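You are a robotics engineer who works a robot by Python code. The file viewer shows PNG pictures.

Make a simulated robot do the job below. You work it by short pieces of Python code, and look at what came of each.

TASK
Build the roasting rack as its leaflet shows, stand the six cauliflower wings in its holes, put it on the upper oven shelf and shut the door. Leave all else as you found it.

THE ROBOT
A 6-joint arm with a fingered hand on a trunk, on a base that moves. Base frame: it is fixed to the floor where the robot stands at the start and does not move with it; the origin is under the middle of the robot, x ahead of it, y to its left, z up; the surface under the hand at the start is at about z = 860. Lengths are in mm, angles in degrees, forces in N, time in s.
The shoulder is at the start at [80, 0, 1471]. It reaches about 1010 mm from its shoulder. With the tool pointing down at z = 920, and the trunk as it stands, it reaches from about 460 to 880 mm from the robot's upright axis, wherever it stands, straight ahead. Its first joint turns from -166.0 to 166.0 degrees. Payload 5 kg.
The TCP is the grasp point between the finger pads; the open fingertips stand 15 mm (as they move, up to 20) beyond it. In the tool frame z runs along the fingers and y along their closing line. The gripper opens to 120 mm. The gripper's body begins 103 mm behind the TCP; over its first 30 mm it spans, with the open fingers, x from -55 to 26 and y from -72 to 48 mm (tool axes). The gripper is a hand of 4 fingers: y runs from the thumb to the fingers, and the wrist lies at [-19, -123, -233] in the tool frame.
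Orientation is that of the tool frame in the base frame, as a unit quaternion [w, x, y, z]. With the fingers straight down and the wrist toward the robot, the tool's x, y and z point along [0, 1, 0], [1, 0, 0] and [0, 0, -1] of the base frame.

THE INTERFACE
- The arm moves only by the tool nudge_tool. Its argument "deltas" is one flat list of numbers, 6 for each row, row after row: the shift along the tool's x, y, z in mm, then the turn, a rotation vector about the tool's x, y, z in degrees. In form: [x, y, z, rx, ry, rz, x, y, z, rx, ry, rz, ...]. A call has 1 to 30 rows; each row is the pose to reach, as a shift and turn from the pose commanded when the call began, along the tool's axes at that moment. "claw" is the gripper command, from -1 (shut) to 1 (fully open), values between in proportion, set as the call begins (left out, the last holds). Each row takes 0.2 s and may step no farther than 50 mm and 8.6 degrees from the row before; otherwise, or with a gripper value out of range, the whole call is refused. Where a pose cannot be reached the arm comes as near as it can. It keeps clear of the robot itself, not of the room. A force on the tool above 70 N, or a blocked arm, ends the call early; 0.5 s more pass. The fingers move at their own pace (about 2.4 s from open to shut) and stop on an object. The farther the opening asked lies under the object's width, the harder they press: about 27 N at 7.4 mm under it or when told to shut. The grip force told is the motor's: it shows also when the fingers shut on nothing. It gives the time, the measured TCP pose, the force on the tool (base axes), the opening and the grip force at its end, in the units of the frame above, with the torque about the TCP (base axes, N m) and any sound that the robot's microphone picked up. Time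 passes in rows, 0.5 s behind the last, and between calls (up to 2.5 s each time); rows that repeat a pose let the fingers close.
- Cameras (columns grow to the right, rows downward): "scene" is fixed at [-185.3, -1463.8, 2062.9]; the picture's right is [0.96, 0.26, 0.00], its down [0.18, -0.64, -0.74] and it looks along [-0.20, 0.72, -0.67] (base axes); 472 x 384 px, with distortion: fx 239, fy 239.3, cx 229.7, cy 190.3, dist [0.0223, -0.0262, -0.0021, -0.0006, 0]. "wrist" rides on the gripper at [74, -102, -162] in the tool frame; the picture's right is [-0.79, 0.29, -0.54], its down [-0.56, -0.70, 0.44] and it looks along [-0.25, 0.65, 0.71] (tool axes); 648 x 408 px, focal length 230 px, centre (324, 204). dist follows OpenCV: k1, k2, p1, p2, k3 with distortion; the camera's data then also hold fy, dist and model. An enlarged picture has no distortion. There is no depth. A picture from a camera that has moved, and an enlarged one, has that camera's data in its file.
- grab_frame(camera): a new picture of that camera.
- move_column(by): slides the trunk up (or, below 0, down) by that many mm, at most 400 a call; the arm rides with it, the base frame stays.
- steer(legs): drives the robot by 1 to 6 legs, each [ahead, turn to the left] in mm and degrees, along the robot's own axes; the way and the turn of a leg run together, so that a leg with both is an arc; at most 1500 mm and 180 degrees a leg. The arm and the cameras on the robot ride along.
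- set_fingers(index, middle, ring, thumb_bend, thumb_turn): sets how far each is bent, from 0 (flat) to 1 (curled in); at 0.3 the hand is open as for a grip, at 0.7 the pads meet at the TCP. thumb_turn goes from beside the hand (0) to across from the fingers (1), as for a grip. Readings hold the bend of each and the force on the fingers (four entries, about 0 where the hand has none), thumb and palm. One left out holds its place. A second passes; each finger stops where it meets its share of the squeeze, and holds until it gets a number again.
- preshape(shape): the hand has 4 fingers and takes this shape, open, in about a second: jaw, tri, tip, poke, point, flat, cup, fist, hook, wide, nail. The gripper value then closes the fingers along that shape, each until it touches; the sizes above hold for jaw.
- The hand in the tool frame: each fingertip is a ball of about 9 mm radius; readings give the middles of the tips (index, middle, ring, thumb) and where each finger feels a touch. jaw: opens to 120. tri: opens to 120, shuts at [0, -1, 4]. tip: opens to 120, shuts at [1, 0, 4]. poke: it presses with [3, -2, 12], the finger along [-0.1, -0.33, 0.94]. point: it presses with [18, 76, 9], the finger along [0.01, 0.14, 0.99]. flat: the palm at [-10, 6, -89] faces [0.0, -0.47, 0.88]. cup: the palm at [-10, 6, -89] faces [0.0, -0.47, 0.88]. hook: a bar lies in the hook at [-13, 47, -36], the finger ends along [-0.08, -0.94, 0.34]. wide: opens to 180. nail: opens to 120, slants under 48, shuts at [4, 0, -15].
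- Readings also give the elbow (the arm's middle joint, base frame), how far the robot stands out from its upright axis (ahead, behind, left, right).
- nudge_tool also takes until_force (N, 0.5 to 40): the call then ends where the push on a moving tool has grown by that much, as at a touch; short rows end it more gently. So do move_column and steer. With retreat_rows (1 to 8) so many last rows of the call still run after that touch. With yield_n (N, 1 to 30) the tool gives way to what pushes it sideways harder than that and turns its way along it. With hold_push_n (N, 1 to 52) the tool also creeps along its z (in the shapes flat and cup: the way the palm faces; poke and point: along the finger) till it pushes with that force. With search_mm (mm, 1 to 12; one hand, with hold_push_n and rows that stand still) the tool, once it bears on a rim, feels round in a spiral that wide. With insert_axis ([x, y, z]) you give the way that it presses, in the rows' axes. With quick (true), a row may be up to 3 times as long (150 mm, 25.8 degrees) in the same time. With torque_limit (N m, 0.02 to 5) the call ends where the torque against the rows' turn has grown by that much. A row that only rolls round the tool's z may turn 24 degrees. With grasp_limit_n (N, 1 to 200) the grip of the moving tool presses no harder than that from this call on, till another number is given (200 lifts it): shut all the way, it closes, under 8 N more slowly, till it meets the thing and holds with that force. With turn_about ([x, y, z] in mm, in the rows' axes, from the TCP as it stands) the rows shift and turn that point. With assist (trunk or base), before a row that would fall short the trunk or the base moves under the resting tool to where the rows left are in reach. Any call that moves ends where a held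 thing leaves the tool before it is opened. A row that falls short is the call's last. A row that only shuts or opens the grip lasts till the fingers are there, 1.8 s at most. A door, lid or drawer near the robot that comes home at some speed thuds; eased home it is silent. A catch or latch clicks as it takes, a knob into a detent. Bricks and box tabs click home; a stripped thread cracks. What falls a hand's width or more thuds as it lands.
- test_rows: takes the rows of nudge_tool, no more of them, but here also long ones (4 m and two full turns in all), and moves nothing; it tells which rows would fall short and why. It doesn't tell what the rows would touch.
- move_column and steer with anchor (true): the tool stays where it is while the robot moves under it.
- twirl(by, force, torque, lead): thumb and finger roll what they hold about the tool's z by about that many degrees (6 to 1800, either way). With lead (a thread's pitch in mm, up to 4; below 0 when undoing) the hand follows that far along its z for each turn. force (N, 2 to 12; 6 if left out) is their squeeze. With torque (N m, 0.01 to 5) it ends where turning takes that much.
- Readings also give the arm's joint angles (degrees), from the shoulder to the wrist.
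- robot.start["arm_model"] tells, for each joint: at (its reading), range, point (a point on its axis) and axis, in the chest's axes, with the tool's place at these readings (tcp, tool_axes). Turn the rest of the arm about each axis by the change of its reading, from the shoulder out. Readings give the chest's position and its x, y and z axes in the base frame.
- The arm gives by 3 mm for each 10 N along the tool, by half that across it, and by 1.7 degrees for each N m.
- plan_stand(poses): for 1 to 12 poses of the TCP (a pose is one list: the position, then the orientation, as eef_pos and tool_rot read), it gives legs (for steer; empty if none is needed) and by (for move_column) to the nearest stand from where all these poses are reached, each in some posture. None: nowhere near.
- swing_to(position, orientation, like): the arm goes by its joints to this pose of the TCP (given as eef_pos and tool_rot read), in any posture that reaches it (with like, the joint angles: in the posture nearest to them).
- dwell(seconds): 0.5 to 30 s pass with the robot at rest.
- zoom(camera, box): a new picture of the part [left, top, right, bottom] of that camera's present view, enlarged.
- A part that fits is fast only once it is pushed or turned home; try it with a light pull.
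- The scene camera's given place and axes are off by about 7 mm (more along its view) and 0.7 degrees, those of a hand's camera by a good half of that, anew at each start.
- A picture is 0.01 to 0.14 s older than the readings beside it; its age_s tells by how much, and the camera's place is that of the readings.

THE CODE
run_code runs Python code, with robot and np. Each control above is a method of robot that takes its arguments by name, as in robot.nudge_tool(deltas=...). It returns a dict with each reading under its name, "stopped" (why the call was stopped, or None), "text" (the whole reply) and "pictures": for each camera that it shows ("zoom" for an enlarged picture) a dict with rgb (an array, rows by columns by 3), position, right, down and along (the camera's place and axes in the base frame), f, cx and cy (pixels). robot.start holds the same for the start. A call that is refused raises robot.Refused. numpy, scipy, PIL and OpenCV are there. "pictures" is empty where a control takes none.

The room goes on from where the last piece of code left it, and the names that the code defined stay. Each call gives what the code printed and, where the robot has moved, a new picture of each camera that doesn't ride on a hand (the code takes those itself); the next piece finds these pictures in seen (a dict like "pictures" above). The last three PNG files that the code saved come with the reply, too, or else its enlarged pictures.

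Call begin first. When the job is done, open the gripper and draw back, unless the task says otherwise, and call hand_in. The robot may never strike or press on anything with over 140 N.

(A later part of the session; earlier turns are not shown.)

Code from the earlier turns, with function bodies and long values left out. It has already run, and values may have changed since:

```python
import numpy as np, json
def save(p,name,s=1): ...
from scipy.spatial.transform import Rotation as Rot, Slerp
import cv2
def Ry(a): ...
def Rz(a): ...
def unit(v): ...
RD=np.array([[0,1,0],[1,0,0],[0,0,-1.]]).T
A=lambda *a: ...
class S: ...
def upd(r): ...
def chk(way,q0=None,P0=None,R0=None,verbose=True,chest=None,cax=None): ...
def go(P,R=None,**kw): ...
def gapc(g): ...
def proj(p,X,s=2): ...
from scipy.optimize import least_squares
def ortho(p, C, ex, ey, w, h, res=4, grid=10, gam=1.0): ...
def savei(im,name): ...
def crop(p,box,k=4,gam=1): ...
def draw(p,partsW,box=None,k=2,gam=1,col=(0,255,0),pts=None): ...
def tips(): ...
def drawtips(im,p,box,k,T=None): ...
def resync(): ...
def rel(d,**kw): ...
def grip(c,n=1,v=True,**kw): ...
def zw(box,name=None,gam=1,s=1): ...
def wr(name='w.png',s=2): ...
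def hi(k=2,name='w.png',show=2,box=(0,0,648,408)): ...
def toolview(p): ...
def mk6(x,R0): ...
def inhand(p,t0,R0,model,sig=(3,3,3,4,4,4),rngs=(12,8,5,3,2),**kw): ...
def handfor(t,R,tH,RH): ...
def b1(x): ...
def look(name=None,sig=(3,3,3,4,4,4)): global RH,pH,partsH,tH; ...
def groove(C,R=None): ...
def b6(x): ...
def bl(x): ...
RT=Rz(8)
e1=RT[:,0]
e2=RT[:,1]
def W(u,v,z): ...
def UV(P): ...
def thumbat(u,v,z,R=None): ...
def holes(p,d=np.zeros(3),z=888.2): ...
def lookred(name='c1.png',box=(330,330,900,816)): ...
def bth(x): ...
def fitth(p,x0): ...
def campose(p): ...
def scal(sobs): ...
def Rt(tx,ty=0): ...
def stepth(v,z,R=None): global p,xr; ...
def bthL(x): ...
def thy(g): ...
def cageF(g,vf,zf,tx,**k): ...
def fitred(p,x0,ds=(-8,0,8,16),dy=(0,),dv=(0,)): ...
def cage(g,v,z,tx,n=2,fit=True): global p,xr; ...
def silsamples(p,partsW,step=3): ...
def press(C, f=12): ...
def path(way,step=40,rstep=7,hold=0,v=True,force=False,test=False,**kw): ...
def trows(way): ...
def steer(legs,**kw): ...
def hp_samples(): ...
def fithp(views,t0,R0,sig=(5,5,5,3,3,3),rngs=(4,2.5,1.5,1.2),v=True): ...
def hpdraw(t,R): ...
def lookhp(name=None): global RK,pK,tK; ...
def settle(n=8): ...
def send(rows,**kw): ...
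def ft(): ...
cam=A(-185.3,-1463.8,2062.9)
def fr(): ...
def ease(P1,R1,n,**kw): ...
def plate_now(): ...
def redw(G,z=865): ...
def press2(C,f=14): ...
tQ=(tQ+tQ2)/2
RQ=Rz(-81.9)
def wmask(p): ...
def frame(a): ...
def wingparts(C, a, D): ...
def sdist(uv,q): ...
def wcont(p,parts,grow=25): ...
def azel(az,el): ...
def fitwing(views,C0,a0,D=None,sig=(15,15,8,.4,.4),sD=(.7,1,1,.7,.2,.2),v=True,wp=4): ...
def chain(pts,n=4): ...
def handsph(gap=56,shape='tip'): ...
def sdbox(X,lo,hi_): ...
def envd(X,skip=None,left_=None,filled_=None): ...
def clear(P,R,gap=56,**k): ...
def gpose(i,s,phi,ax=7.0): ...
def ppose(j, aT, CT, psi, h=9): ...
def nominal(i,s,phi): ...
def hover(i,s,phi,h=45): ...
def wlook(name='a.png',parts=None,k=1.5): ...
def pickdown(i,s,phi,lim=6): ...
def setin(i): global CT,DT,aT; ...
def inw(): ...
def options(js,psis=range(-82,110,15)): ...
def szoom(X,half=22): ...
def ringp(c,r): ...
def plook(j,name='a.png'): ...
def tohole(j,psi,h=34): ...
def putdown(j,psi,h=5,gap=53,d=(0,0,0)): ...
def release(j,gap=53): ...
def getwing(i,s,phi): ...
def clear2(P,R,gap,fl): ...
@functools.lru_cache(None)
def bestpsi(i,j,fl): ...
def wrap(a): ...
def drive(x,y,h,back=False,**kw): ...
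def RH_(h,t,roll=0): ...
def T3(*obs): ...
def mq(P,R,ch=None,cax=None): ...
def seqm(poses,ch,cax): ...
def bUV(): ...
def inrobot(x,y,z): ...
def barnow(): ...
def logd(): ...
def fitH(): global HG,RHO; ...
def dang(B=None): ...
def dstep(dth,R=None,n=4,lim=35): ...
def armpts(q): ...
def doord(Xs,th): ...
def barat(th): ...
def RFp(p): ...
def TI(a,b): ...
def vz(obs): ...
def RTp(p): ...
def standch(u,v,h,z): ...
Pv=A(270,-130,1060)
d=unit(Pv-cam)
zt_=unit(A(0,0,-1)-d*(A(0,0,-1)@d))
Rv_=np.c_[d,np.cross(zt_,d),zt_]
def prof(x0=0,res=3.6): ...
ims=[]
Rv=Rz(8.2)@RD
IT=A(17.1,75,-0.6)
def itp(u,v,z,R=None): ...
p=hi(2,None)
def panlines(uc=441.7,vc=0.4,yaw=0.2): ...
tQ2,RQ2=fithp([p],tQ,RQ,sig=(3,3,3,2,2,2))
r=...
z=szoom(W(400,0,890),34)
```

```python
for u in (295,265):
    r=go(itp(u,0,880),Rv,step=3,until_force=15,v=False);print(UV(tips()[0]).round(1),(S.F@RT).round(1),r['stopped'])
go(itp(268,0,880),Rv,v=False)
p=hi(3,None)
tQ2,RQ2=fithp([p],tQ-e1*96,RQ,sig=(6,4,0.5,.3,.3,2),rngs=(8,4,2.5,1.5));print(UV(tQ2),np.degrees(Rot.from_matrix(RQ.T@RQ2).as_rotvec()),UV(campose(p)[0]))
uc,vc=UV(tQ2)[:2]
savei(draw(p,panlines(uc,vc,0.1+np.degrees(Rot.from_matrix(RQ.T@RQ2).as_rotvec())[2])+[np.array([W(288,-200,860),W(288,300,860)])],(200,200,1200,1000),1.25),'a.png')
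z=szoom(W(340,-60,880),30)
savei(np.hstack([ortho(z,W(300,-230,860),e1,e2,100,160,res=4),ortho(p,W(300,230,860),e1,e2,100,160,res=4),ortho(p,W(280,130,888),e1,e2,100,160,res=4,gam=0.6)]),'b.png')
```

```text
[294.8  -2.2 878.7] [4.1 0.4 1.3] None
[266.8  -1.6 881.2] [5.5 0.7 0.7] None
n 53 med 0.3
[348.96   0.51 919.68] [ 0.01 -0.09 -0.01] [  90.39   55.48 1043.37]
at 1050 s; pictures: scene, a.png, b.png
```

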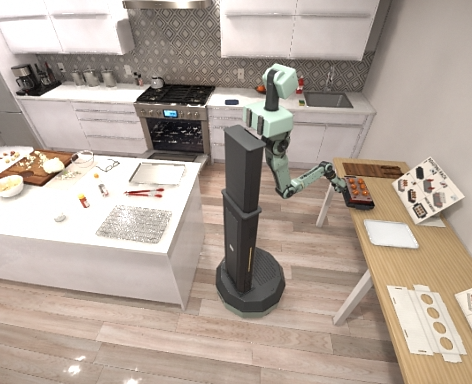

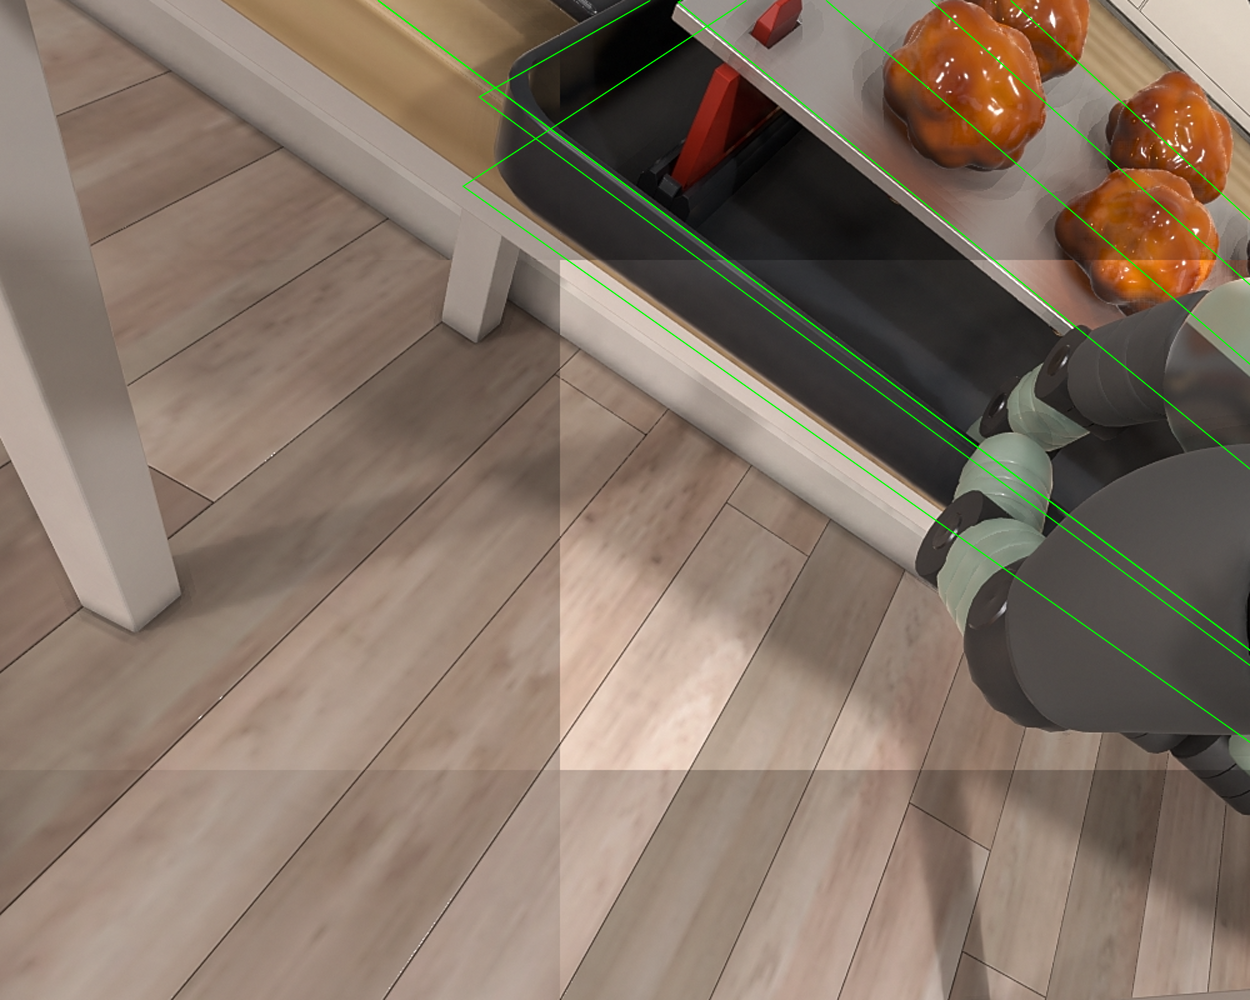

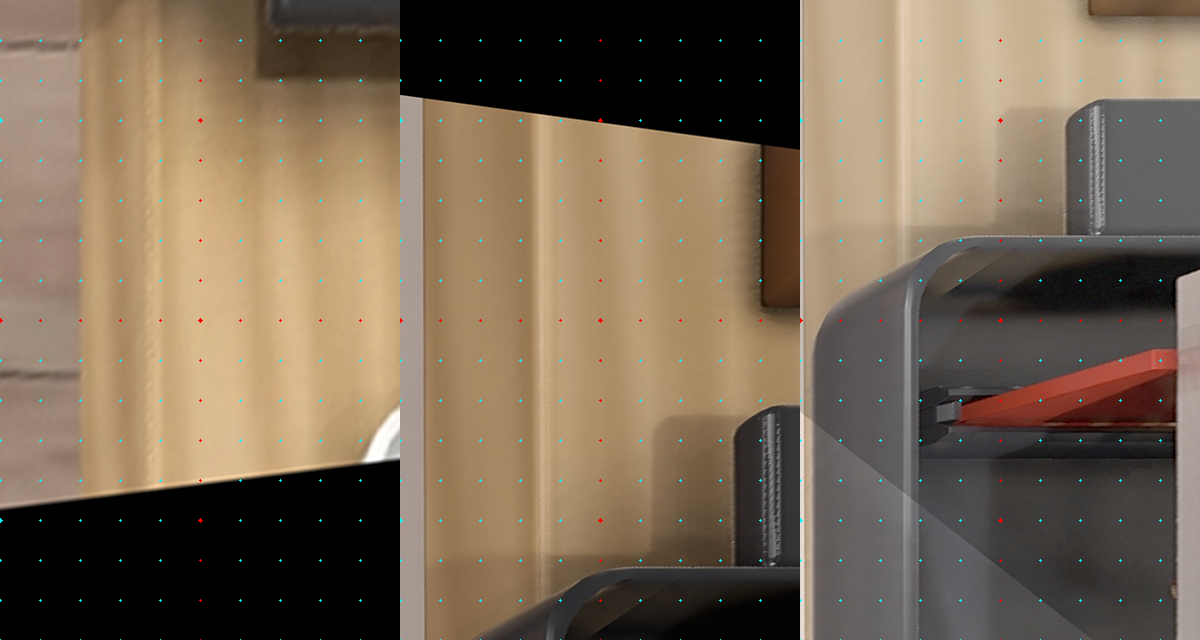

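```python
r=go(itp(243,0,880),Rv,step=2.5,until_force=12,v=False);print(UV(tips()[0]).round(1),(S.F@RT).round(1),r['stopped'])
r=go(itp(230,0,880),Rv,step=1.5,until_force=12,v=False);print(UV(tips()[0]).round(1),(S.F@RT).round(1),r['stopped'])
go(itp(235,0,880),Rv,v=False,step=2);fr()
p=hi(3,None)
tQ2,RQ2=fithp([p],tQ2-e1*35,RQ2,sig=(6,4,0.5,.3,.3,2),rngs=(8,4,2.5,1.5));print(UV(tQ2),np.degrees(Rot.from_matrix(RQ.T@RQ2).as_rotvec()))
r=go(itp(235,0,905),Rv,step=4,until_force=2,v=False);print(r['stopped'])
S.learn=True
path([(itp(225,0,925),Rv),(itp(190,0,980),Rv)],step=15,v=False)
z=szoom(W(320,0,890),34);save(z,'a.png',2)
```

```text
[244.4  -1.2 880.6] [ 5.4 -0.1  0.5] None
[230.8  -1.  878.5] [ 6.  -0.2  0.7] None
1056.1 gap 115.3 grip 0.0 [1.9, 0.1, 0.1, 0.0, 0.0, 0.1] F [2.4, 0.0, 0.9] T [0.03, -0.02, -0.06]
  tips [[16.5, 70.2, 2.2], [-12.4, -8.3, -68.2], [-32.8, -11.8, -74.6], [21.6, 36.1, -31.8]] 
  touch [[17.7, 61.3, -8.6], None, None, None]
n 52 med 0.25
[313.09   0.65 919.6 ] [-0.03 -0.14  0.04]
None
at 1060 s; pictures: scene, a.png
```

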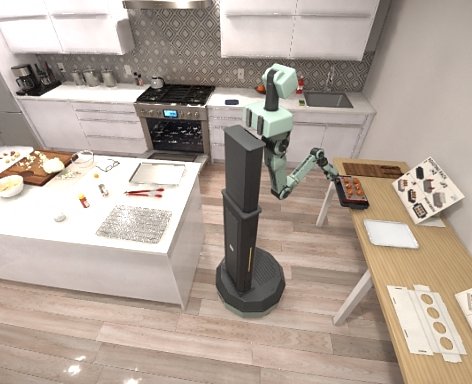

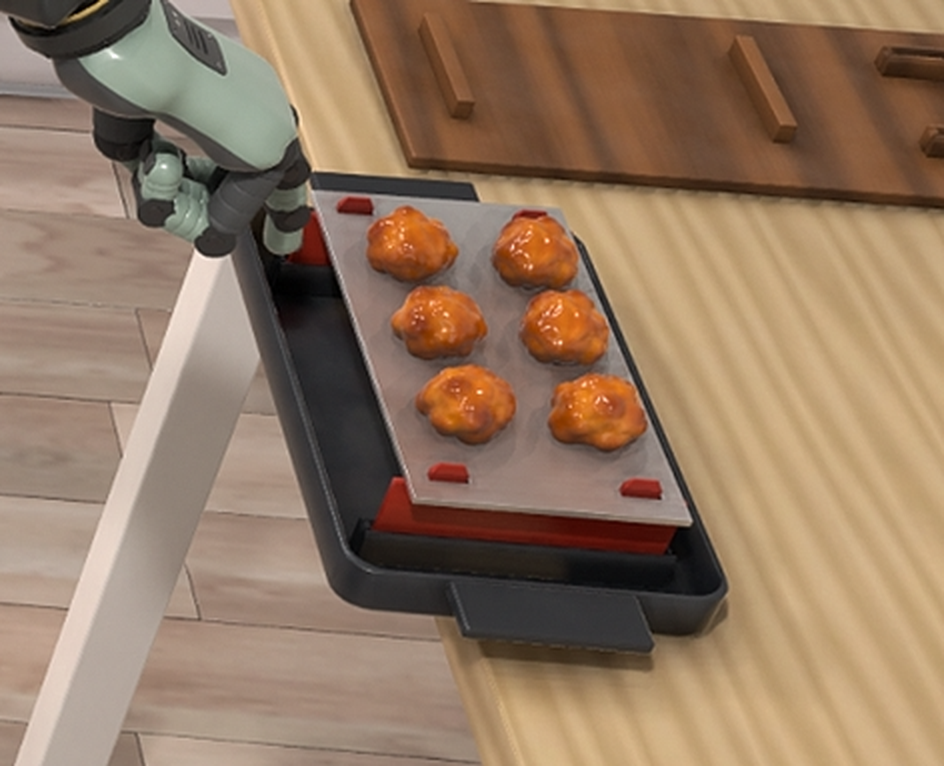

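```python
def jawsph(g):
    h=g/2+9
    th=chain([(0,-h-0.5,3.5,9.5),(0,-h-10.6,-22,11),(0,-34.5-0.27*g,-52,11.5),(0,-36.4-0.27*g,-62,14),(0,-38,-100,17)],8)
    f=chain([(8,h,4.5,9.3),(8,h+17,-12,10),(8,41+0.38*g,-44,10.5),(8,38,-88,11)],6)+[(8,h+3,12.5,3.5)]
    return np.array(th),np.array(f)
def panclr(u,z,g,p):
    P=W(u,-30,z);R=RTp(p);out={}
    for nm,s in zip('tf',jawsph(g)):
        U=(P+s[:,:3]@R.T)@RT
        for n,(lo,hi_) in dict(wall=((220,-200,860),(224,200,888)),floor=((220,-200,860),(400,200,864)),plate=((247.4,-200,916),(380,200,920)),table=((285,-900,820),(900,400,860))).items():
            d=(sdbox(U,lo,hi_)-s[:,3]).min()
            if d<8: out[nm+'-'+n]=round(float(d),1)
    return out
for a in ((215,874,40),(228,874,40),(238,871,40),(248,865,40),(258,860,40),(266,857,40),(266,860,20),(266,861.5,10),(266,862,3)): print(a,panclr(*a,-5))
upd(robot.preshape(shape='jaw'));grip(gapc(40),5,v=False)
for sg in (1,-1):
    way=[(W(110,-30,1000),Rv),(W(130,-30,1000),Rz(8)@Ry(-60)@RD@Rz(sg*90)),(W(150,-30,930),RTp(-5))];print(chk(way))
```

```text
(215, 874, 40) {'t-wall': 5.6, 'f-wall': 6.3, 'f-floor': 6.3}
(228, 874, 40) {'f-wall': 7.1, 'f-floor': 6.0}
(238, 871, 40) {'t-plate': 6.0}
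(248, 865, 40) {'t-plate': 6.3}
(258, 860, 40) {'t-wall': 6.0, 't-plate': 5.6}
(266, 857, 40) {'t-wall': 5.1, 't-plate': 5.9, 'f-table': 5.8}
(266, 860, 20) {'t-wall': 1.1, 't-floor': 5.6, 'f-table': 5.0}
(266, 861.5, 10) {'t-wall': -0.9, 't-floor': 2.1, 'f-floor': 3.5, 'f-table': 4.5}
(266, 862, 3) {'t-wall': -2.7, 't-floor': -0.8, 'f-floor': -0.4, 'f-table': 4.2}
chk err 352.9 margin 0 jump 9 [-16.57  -0.99   0.    99.65 -39.91 -71.17 172.  ]
(352.8646536016771, 0.0, np.float64(8.587792440241572), array([-16.57,  -0.99,   0.  ,  99.65, -39.91, -71.17, 172.  ]))
chk err 0.0 margin 16 jump 12 [ -15.18    1.92    0.     99.9   -38.68  -72.76 -124.6 ]
(0.0226395133875284, 16.420592109485426, np.float64(12.054747787371667), array([ -15.18,    1.92,    0.  ,   99.9 ,  -38.68,  -72.76, -124.6 ]))
at 1063 s; pictures: scene
```

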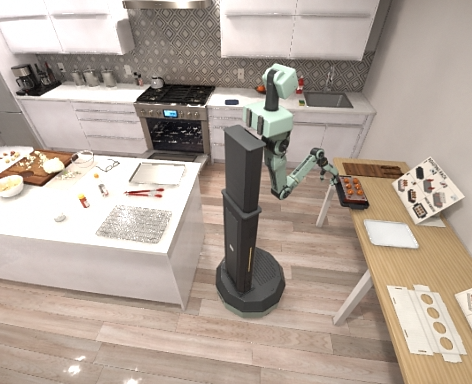

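```python
Rc_=RTp(-3)
way=[(W(110,-30,1000),Rv),(W(130,-30,1000),Rz(8)@Ry(-60)@RD@Rz(-90)),(W(150,-30,930),Rc_),(W(165,-30,874),Rc_)]
print(chk(way),trows(way+[(W(266,-30,860),Rc_)]))
path(way,test=True);go(W(180,-30,874),Rc_,v=False);go(W(185,-30,874),Rc_)
p=hi(2,None)
def panlines(uc,vc,yaw=0.1,z0=860):
    M=Rz(8+yaw);c=W(uc,vc,z0-860)
    f=lambda L:[c+M@A(*x) for x in L]
    return [np.array(f([(-93,b,z) for b in(-130,130)])) for z in(888,860)]+[np.array(f([(-65.7,b,z) for z in(916,920) for b in(-124.8,124.8)]))]
savei(cv2.rotate(draw(p,panlines(313.1,0.6)+[np.array([W(285,-300,860),W(285,100,860)])],(0,0,1296,816),1,gam=0.8),cv2.ROTATE_180),'a.png')
z=szoom(W(230,-30,890),26);save(z,'b.png',2)
```

```text
chk err 0.0 margin 16 jump 12 [ -14.01    2.8     0.     88.17  -42.96  -62.75 -117.2 ]
(0.0226395133875284, 16.420592109485426, np.float64(12.054747787371667), array([ -14.01,    2.8 ,    0.  ,   88.17,  -42.96,  -62.75, -117.2 ])) (True, 'every row is in reach')
t 1070.5 P [168.2  -6.6 873.4] err [ 0.63  0.14 -0.6 ] [-0.07  0.04  0.2 ] F [ 0.1  0.2 -0.1] T [0.01, -0.03, 0.05] gap 40.5 grip 0.1 q [ -14.    3.    0.   88.  -43.  -62. -117.] stop None {}
t 1071.7 P [187.4  -3.  873.3] err [ 0.03  0.96 -0.7 ] [-0.02  0.1   0.26] F [ 0.5 -0.9  0.4] T [-0.01, 0.03, 0.02] gap 40.5 grip 0.2 q [ -12.    5.    0.   86.  -42.  -61. -119.] stop None {}
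at 1072 s; pictures: scene, a.png, b.png
```

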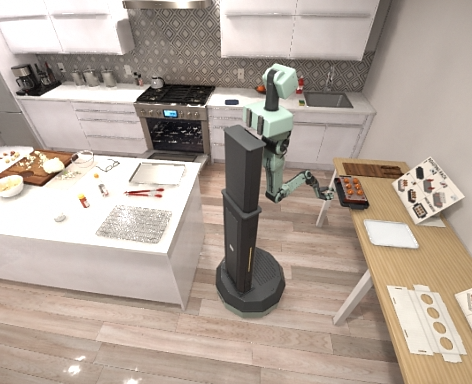

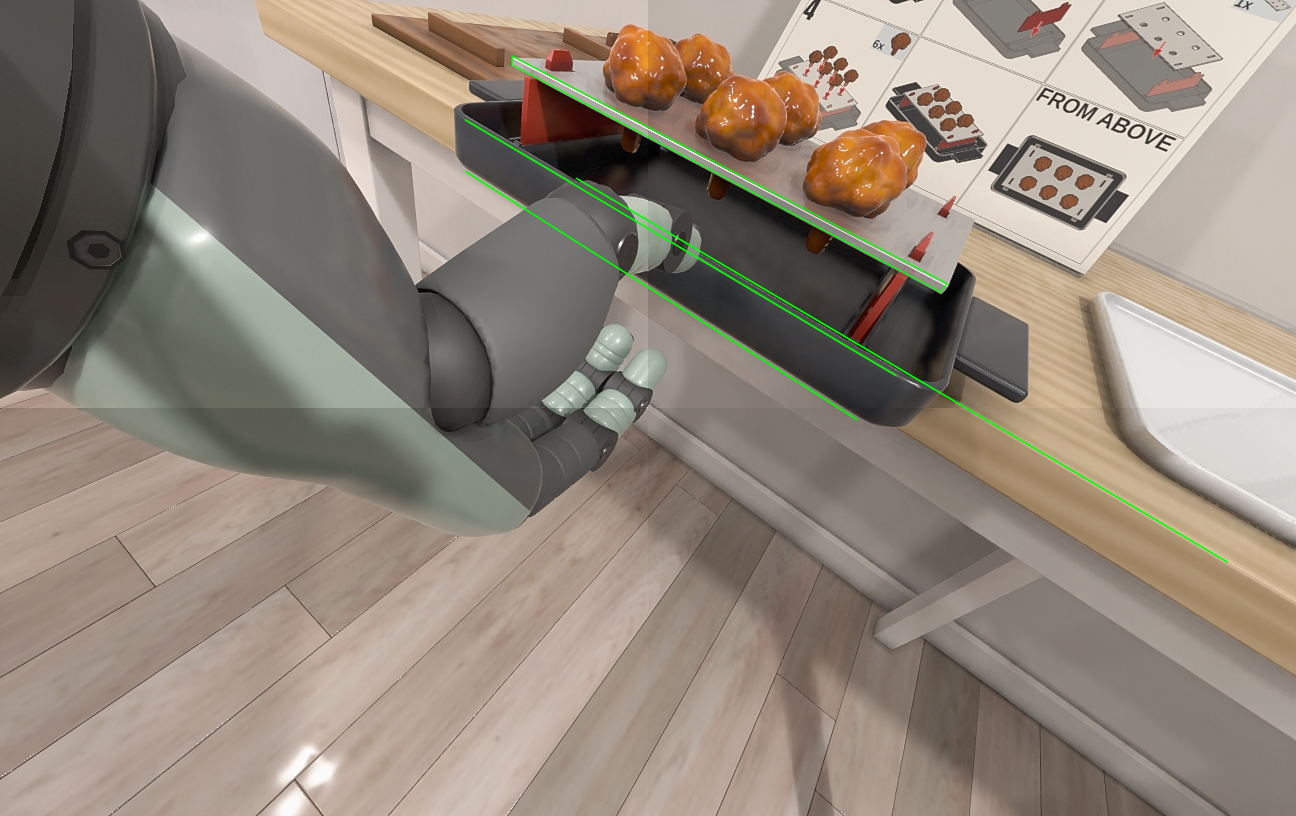

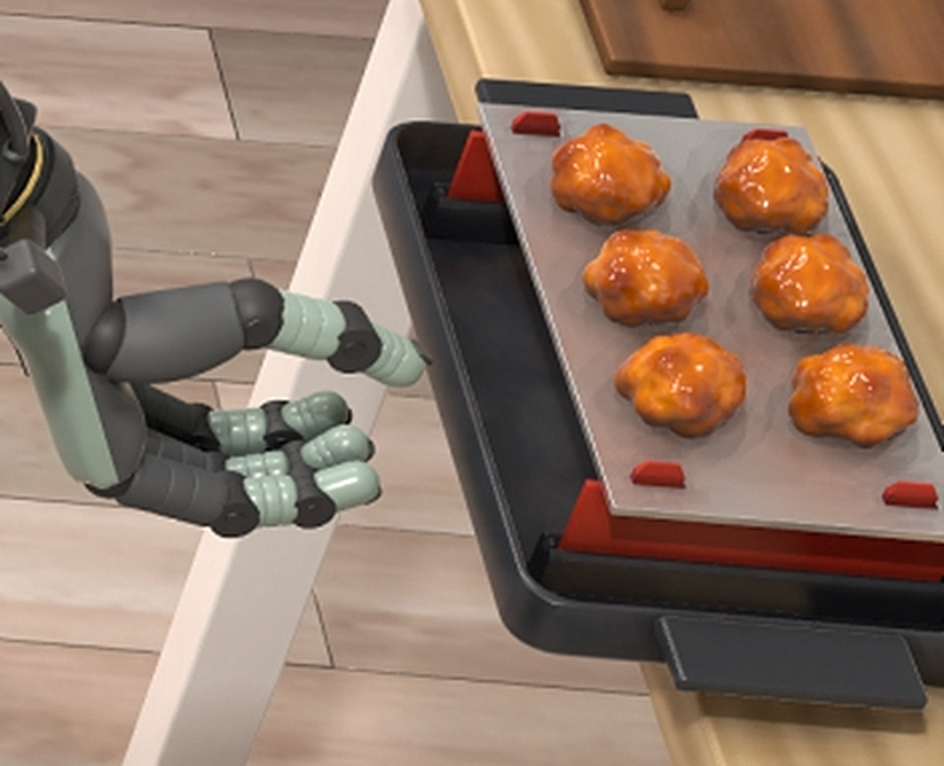

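```python
S.learn=False
way=[(W(u,-30,z),Rc_) for u,z in ((215,874),(228,874),(238,871.5),(248,866),(258,861),(266,858.5))]
r=path(way,step=3,until_force=1.5);fr();print(UV(S.P),(tips()@RT).round(1))
p=hi(2,None);savei(cv2.rotate(crop(p,(200,200,1100,816),1.4,0.7),cv2.ROTATE_180),'a.png')
z=szoom(W(260,-30,890),26);save(z,'b.png',2)
```

```text
t 1078.2 P [268.    4.7 858.1] err [ 0.41 -2.61 -0.4 ] [-0.04  0.21 -0.31] F [0.  0.  0.6] T [-0.01, 0.03, -0.01] gap 40.5 grip 0.0 q [  -4.   14.    0.   72.  -41.  -52. -121.] stop None {}
1078.2 gap 40.5 grip 0.0 [0.0, 0.0, 0.1, 0.0, 0.1, 0.0] F [0.0, 0.0, 0.6] T [-0.01, 0.03, -0.01]
  tips [[7.1, 29.3, 5.0], [-14.0, 29.0, 4.0], [-35.8, 28.7, 0.1], [-0.2, -30.2, 2.9]] 
  touch None
[266.05 -32.64 858.1 ] [[269.4 -39.8 828.6]
 [268.5 -18.7 828.9]
 [264.7   3.2 829.4]
 [270.6 -32.5 888.1]]
at 1078 s; pictures: scene, a.png, b.png
```

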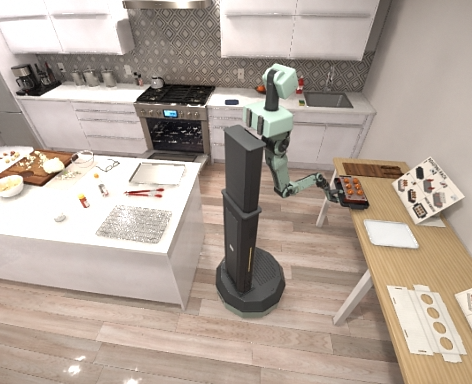

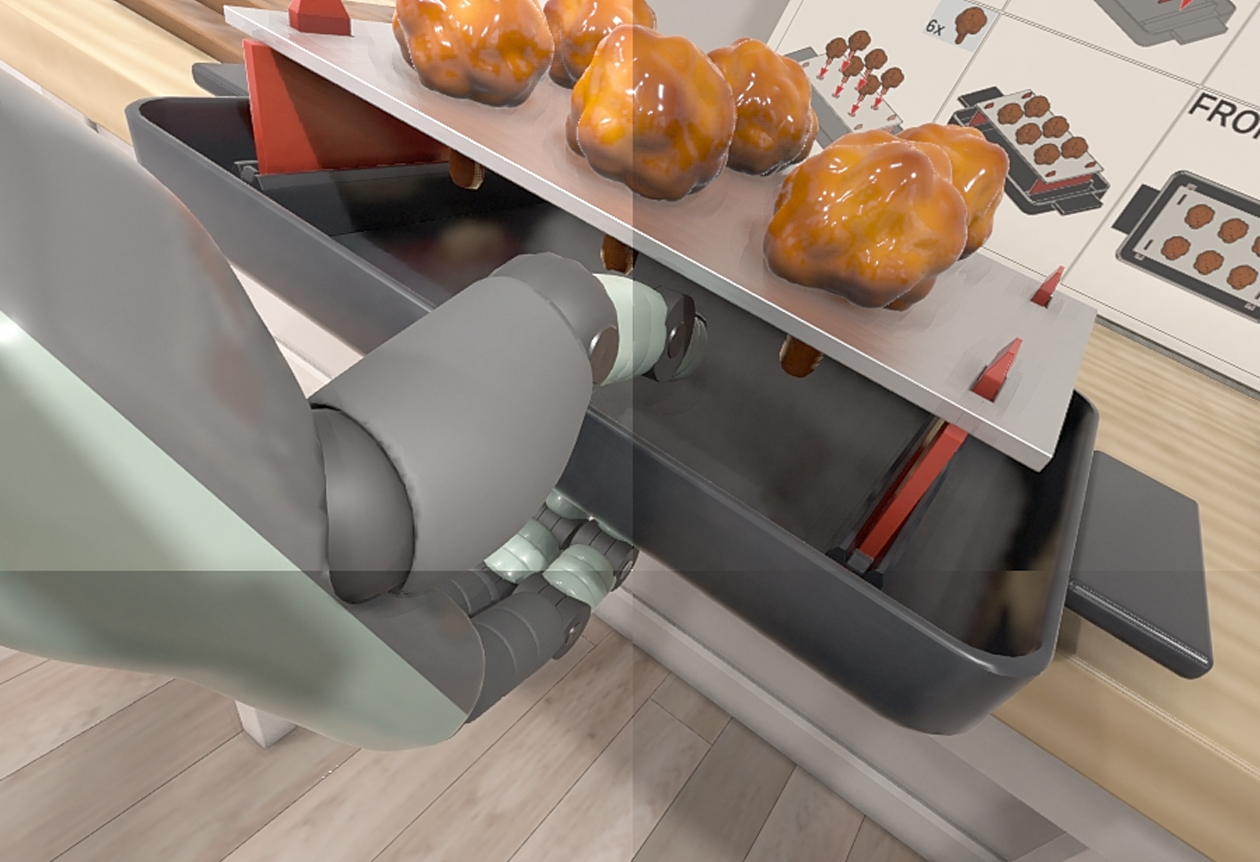

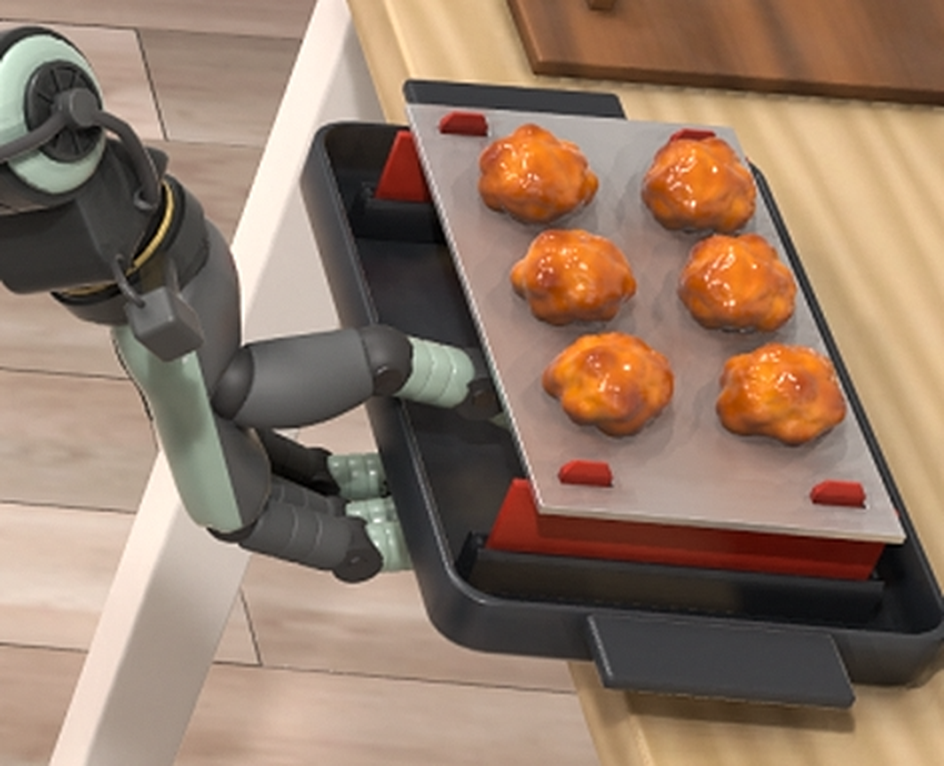

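```python
grip(gapc(28),3,v=False,grasp_limit_n=200);go(W(266,-30,861.5),Rc_,v=False);fr()
grip(gapc(16),3,v=False);go(W(266,-30,863.5),Rc_,v=False);fr()
grip(gapc(9),3,v=False);fr();print(UV(S.P))
```

```text
1080.5 gap 27.7 grip 0.0 [0.0, 0.0, 0.0, 0.0, 0.0, 0.0] F [-0.2, 0.1, -0.2] T [0.01, -0.03, 0.02]
  tips [[6.9, 21.6, 4.6], [-14.2, 22.8, 4.8], [-35.2, 23.0, 0.2], [-0.2, -25.0, 4.1]] 
  touch None
1082.5 gap 15.4 grip 0.1 [0.0, 0.0, 0.1, 0.0, 0.3, 0.1] F [-0.9, 0.3, -0.1] T [0.0, 0.07, 0.01]
  tips [[7.9, 17.2, 4.4], [-13.5, 16.9, 4.8], [-35.9, 18.9, 1.6], [0.0, -17.0, 2.8]] 
  touch [None, None, None, [1.4, -23.8, -44.8]]
1083.8 gap 13.0 grip 14.8 [4.2, 0.7, 2.1, 0.0, 9.3, 0.0] F [1.69, 0.45, 1.84] T [-0.12, 0.39, 0.0]
  tips [[7.7, 10.5, 2.7], [-13.6, 11.5, 3.4], [-36.5, 10.4, -0.6], [1.6, -8.2, 1.7]] 
  touch [[7.9, 3.8, 2.4], [-13.7, 4.4, 1.9], [-35.4, 3.8, 0.0], [2.0, -22.5, -46.9]]
[266.37 -31.07 863.8 ]
at 1084 s; pictures: scene
```

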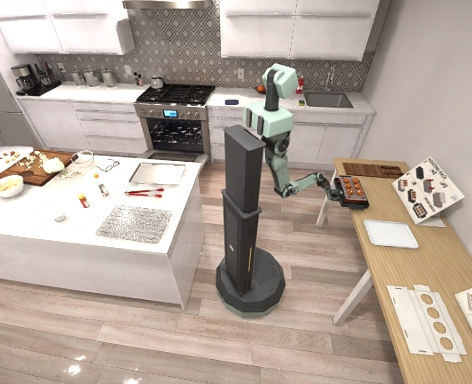

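```python
def panfit(t0,R0,name=None,sig=(2,2,2,2,2,1)):
    p=hi(2,None);t,R=fithp([p],t0,R0,sig=sig,v=True)
    print('plate',UV(t).round(1),np.degrees(Rot.from_matrix(RT.T@R@RQ.T@RT).as_rotvec()).round(2))
    if name: savei(cv2.rotate(draw(p,hpdraw(t,R),(200,200,1100,816),1.4,0.7),cv2.ROTATE_180),name)
    return t,R,p
upd(robot.dwell(seconds=1));fr()
t1,R1,p=panfit(tQ2,RQ2)
grip(-1,4,v=False);upd(robot.dwell(seconds=1));fr();print(UV(S.P))
t1,R1,p=panfit(t1,R1,'a.png')
```

```text
1084.8 gap 10.0 grip 7.7 [2.8, 0.5, 1.9, 0.0, 7.2, 0.0] F [2.5, 0.75, 2.32] T [-0.11, 0.38, -0.08]
  tips [[7.9, 10.7, 4.3], [-14.7, 12.1, 3.9], [-36.5, 10.4, -0.6], [0.5, -10.3, 1.7]] 
  touch [[7.7, 4.1, 3.3], [-14.4, 4.0, 2.9], [-35.3, 3.8, -0.1], [1.9, -22.1, -46.4]]
n 65 med 0.19
plate [310.    0.2 920.3] [-0.12 -1.57 -0.16]
1086.8 gap 8.1 grip 26.5 [12.9, 5.0, 3.5, 0.0, 22.3, 0.0] F [2.69, 1.64, 1.03] T [-0.15, 0.4, 0.02]
  tips [[8.7, 9.2, 4.2], [-13.2, 9.7, 2.7], [-36.5, 10.4, -0.6], [1.1, -7.4, 1.3]] 
  touch [[8.6, 3.8, 3.3], [-14.3, 4.1, 1.0], [-37.1, 3.2, -0.9], [1.2, -0.3, 0.9]]
[268.6  -30.28 863.2 ]
n 66 med 0.18
plate [309.    0.1 921.1] [-0.13 -2.94 -0.15]
at 1087 s; pictures: scene, a.png
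```

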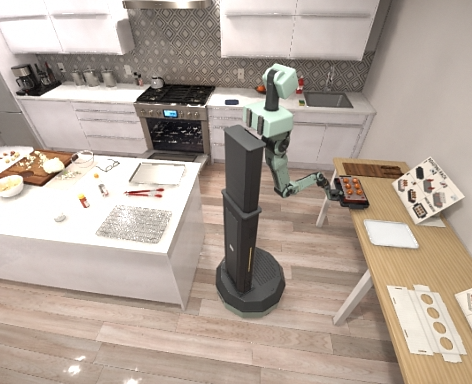

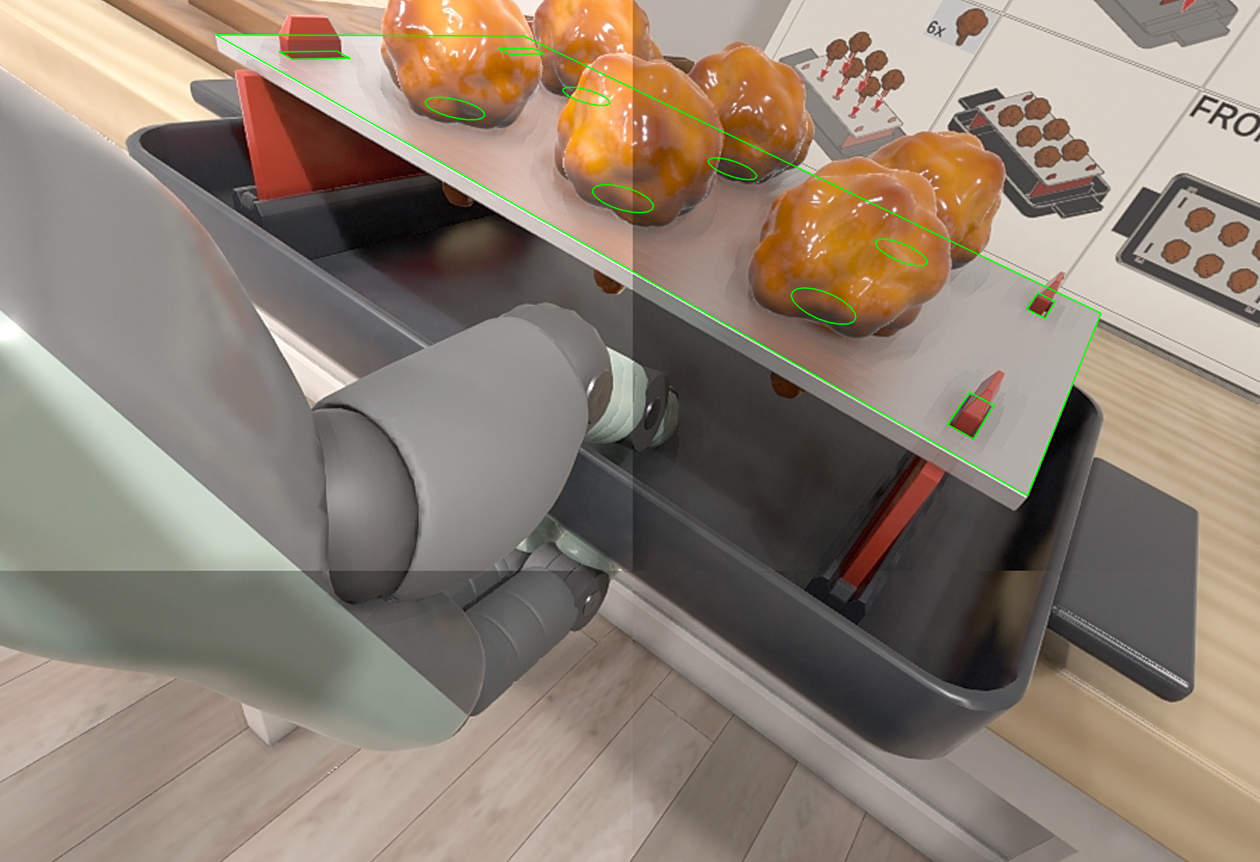

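```python
def inh(t,R): 
    return S.R.T@(t-S.P),S.R.T@R
def lookpan(name=None):
    global tN,RN
    p=hi(2,None);pv=toolview(p);pv.pop('g',None);tN,RN=fithp([pv],tN,RN,sig=(3,3,3,3,3,2),rngs=(6,4,2.5,1.5,1.2),v=False)
    tilt=(S.R@RN[:,2]);print(S.r['t'],'in tool',tN.round(1),np.degrees(Rot.from_matrix(RN@RN0.T).as_rotvec()).round(2),'up',np.degrees(tilt@RT)[:2].round(1),S.r['finger forces'],S.r['grip_force'],S.r.get('mean force',S.r['ft_force']),S.r['wrist_torque'])
    if name: savei(cv2.rotate(draw(pv,hpdraw(tN,RN)[:1],(200,150,1100,816),1.3,0.7),cv2.ROTATE_180),name)
tN,RN=inh(t1,R1);RN0=RN.copy();lookpan()
resync()
rel((0,0,6),step=1.5,v=False);lookpan();fr()
rel((0,0,8),step=1.5,v=False);lookpan();fr()
for k in range(2): upd(robot.dwell(seconds=2.5));lookpan('a.png')
fr();print(UV(S.P))
```

```text
1086.8 in tool [-30.  -60.2  38.1] [-0.04 -0.06  0.01] up [-2.9  0.1] [12.9, 5.0, 3.5, 0.0, 22.3, 0.0] 26.5 [2.69, 1.64, 1.03] [-0.15, 0.4, 0.02]
1087.9 in tool [-29.7 -59.   38.7] [-0.61  0.08  0.22] up [-1.6  0.2] [16.2, 7.7, 5.0, 0.0, 22.0, 0.1] 26.9 [2.2, 2.9, -6.8] [-0.2, 0.56, 0.02]
1087.9 gap 7.6 grip 26.9 [16.2, 7.7, 5.0, 0.0, 22.0, 0.1] F [2.2, 2.9, -6.8] T [-0.2, 0.56, 0.02]
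  tips [[8.7, 9.2, 4.2], [-14.3, 10.7, 3.0], [-34.7, 11.1, 0.6], [1.1, -7.4, 1.3]] 
  touch [[8.5, 4.3, 2.3], [-14.2, 3.7, 2.7], [-35.1, 5.1, -1.2], [0.5, 1.1, 2.0]]
1090.3 in tool [-36.3 -59.   27.3] [-1.19 -1.41 -1.71] up [-2.2  1.9] [15.7, 11.4, 9.2, 0.1, 20.6, 0.0] 26.7 [-0.3, 0.3, -18.0] [-0.66, 0.7, 0.02]
1090.3 gap 9.5 grip 26.7 [15.7, 11.4, 9.2, 0.1, 20.6, 0.0] F [-0.3, 0.3, -18.0] T [-0.66, 0.7, 0.02]
  tips [[6.7, 11.2, 3.3], [-13.5, 13.1, 3.9], [-35.3, 14.1, 0.4], [0.1, -5.8, 0.4]] 
  touch [[6.0, 5.8, 3.4], [-13.9, 7.6, 3.0], [-36.0, 7.5, -0.2], [1.4, -20.1, -47.0]]
1092.8 in tool [-38.2 -59.4  24.8] [-0.83 -2.54 -2.17] up [-2.8  1.8] [14.4, 12.9, 8.4, 0.0, 19.7, 0.0] 27.0 [-0.03, -0.02, -16.89] [-0.61, 0.66, 0.0]
1095.3 in tool [-38.3 -60.4  23.2] [-1.03 -2.45 -2.66] up [-2.6  2.2] [15.1, 12.3, 8.0, 0.1, 19.6, 0.1] 26.6 [0.01, 0.09, -16.89] [-0.51, 0.66, 0.02]
1095.3 gap 8.7 grip 26.6 [15.1, 12.3, 8.0, 0.1, 19.6, 0.1] F [0.01, 0.09, -16.89] T [-0.51, 0.66, 0.02]
  tips [[8.9, 10.6, 3.9], [-14.2, 12.8, 3.3], [-35.8, 15.3, 0.1], [-0.3, -6.5, 0.6]] 
  touch [[8.5, 5.5, 5.0], [-15.4, 6.7, 2.6], [-35.2, 9.0, -0.5], [2.7, -20.0, -46.9]]
[265.75 -31.19 878.5 ]
at 1095 s; pictures: scene, a.png
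```

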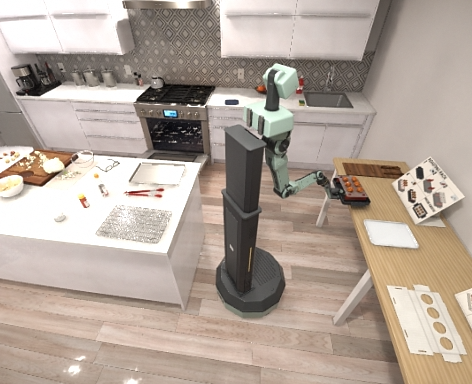

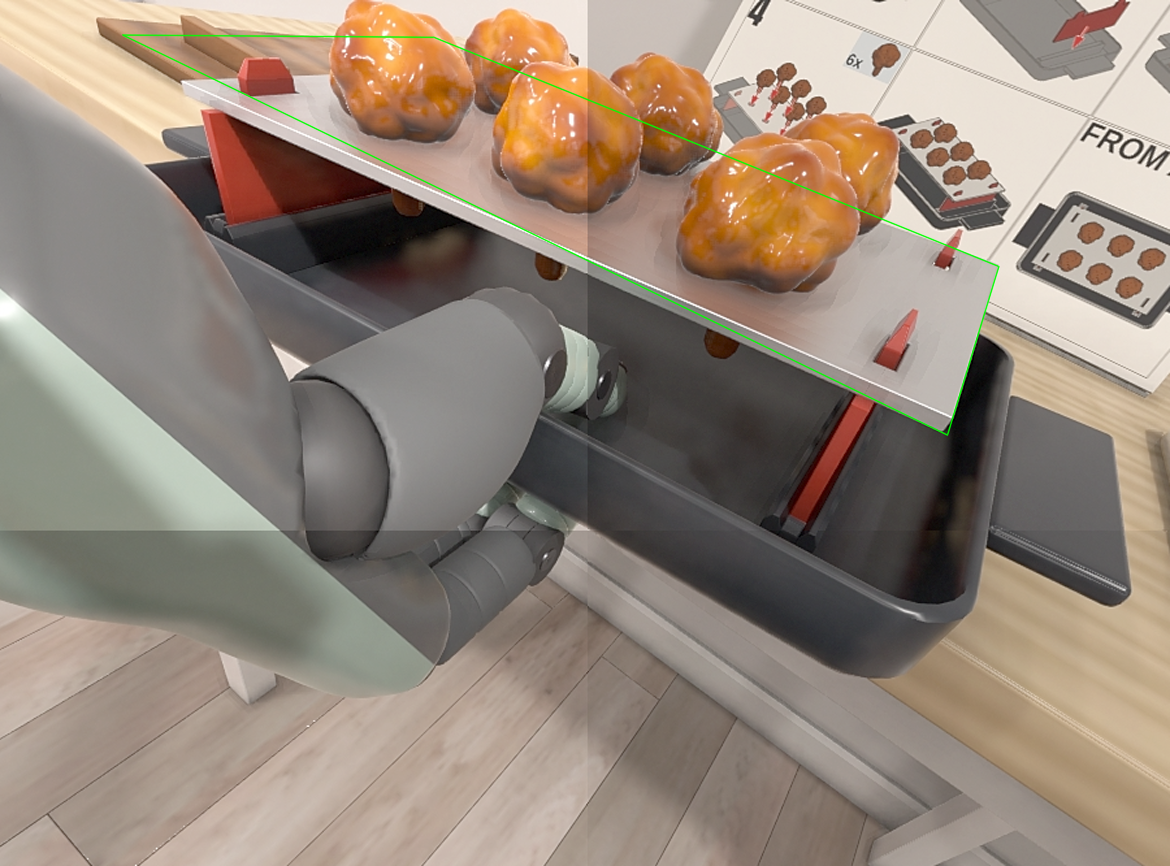

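```python
p=hi(2,None);pv=toolview(p)
obs=np.array([(184,84),(951,420),(998,268)],float);px=np.c_[200+(1169-obs[:,0])/1.3,150+(865-obs[:,1])/1.3]
t0_=A(-30,-58,39);c3=np.array([[a,b,0] for a in(-124.8,124.8) for b in(-65.7,65.7)])
cw=c3@RN0.T+t0_;sel=[np.argmin(cw[:,0]*10+cw[:,2]),np.argmin(-cw[:,0]*10+cw[:,2]),np.argmin(-cw[:,0]*10-cw[:,2])]
def f(x):
    R=Rot.from_rotvec(x[3:]).as_matrix()@RN0;return np.r_[(proj(pv,c3[sel]@R.T+x[:3],1)-px).ravel(),(x[:3]-t0_)/10,x[3:]*5]
s=least_squares(f,np.r_[t0_,0,0,0]);tN=s.x[:3];RN=Rot.from_rotvec(s.x[3:]).as_matrix()@RN0;print(tN,np.degrees(s.x[3:]),s.fun[:6].round(1))
tN,RN=fithp([pv],tN,RN,sig=(2,2,2,1,1,1),rngs=(2.5,1.5,1.2));print(tN,np.degrees(Rot.from_matrix(RN@RN0.T).as_rotvec()))
def pancorners():
    t=S.P+S.R@tN;R=S.R@RN;return (np.array([t+R@A(a,b,-60) for a in(-140,140) for b in(-88,88)])@RT).round(0)
print(pancorners(),np.degrees((S.R@RN[:,2])@RT))
savei(cv2.rotate(draw(pv,hpdraw(tN,RN)[:1],(200,150,1100,816),1.3,0.7),cv2.ROTATE_180),'a.png')
z=szoom(W(280,0,890),30);save(z,'b.png',2)
```

```text
[-37.48 -53.89  38.03] [-1.21 -2.09 -4.76] [-0.  0. -0. -0. -0.  0.]
n 50 med 0.23
[-37.93 -54.87  37.99] [-1.01 -2.24 -4.75]
[[ 216.  137.  857.]
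 [ 391.  145.  865.]
 [ 228. -142.  879.]
 [ 403. -134.  886.]] [-2.66  4.26 57.08]
at 1095 s; pictures: a.png, b.png
```

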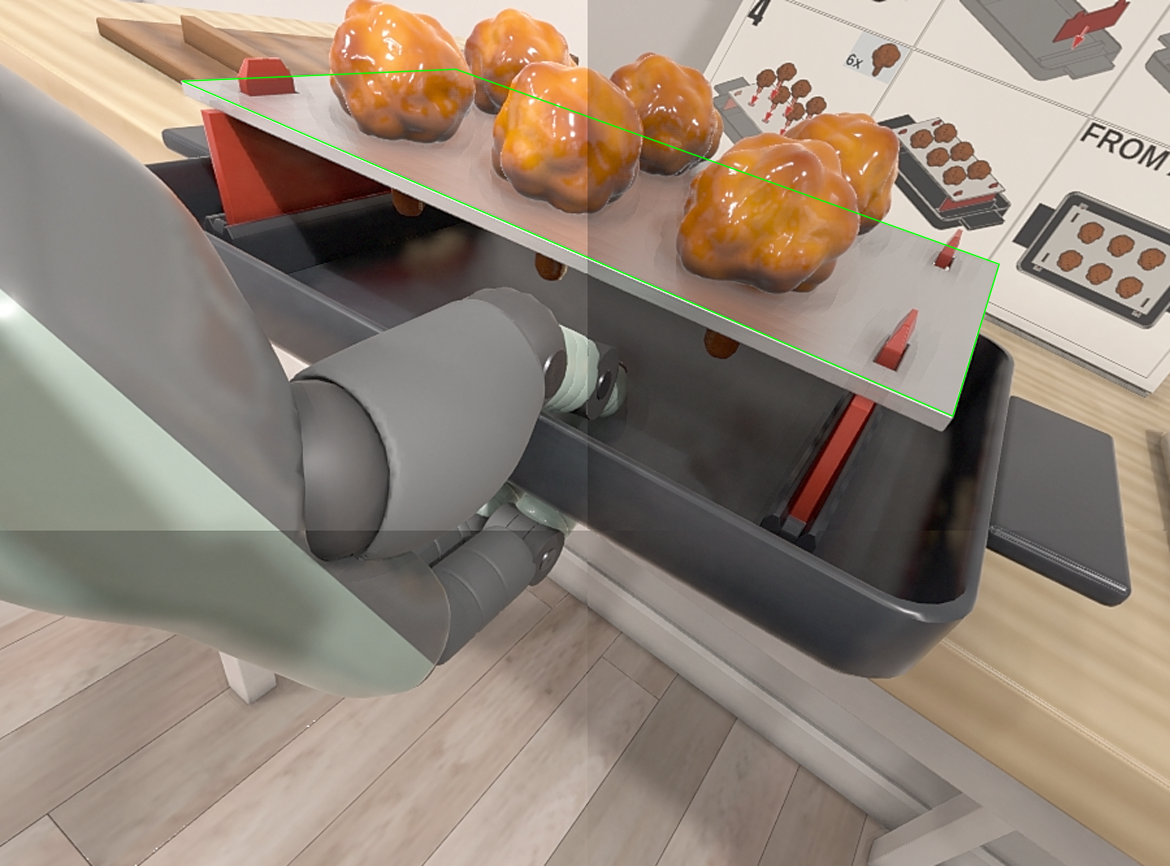

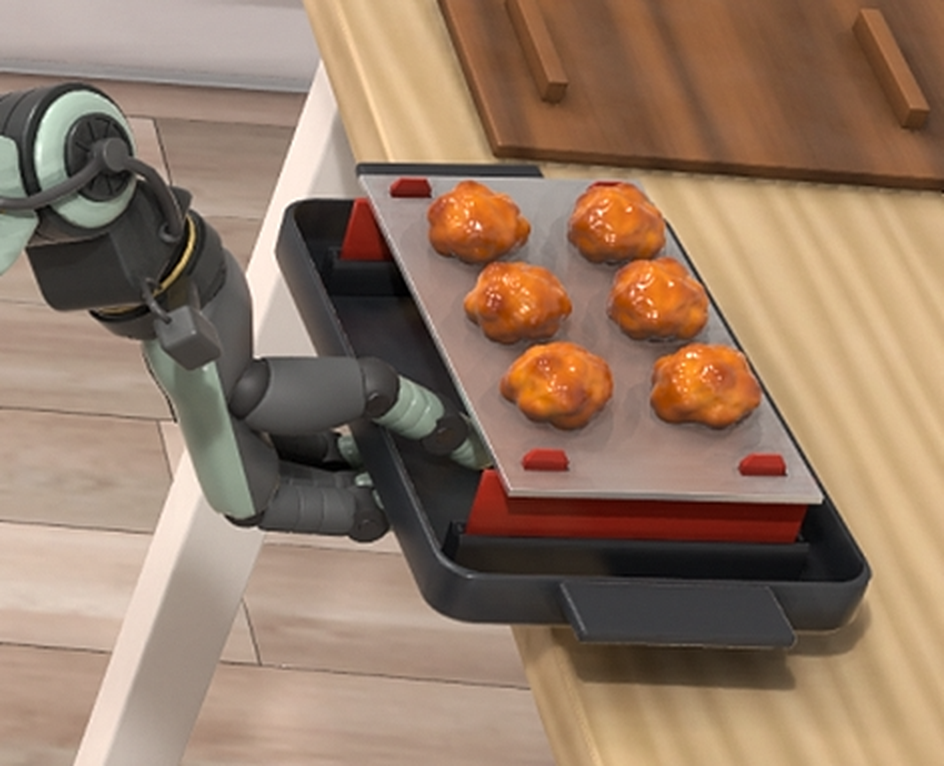

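```python
Rc_=RTp(-5.5)
for z in (872,867,864,862):
    r=go(W(266.5,-30.5,z),Rc_,step=1.5,rstep=1,v=False);upd(robot.dwell(seconds=0.5));print(z,UV(S.P).round(1),(np.array(S.r['mean force'])@RT).round(1),S.r['finger forces'])
    if S.r['mean force'][2]>-2: break
t1,R1,p=panfit(tQ2-e1*2,Rz(1)@RQ2,'a.png',sig=(4,4,2,1,1,3))
```

```text
872 [264.4 -32.3 872.4] [  0.4  -0.9 -15.6] [17.3, 11.3, 5.6, 0.0, 19.2, 0.1]
867 [265.1 -32.5 867.2] [  0.1  -0.5 -15.7] [18.0, 11.6, 3.9, 0.0, 18.9, 0.0]
864 [264.6 -30.5 865.2] [  0.3  -0.8 -13.8] [18.2, 11.3, 3.1, 0.1, 19.7, 0.0]
862 [265.2 -31.2 865. ] [ 0.5 -1.7 -9.3] [16.6, 10.6, 2.9, 0.0, 21.0, 0.0]
n 57 med 0.28
plate [306.7   2.8 919.1] [-0.14 -1.03  1.97]
at 1101 s; pictures: scene, a.png
```

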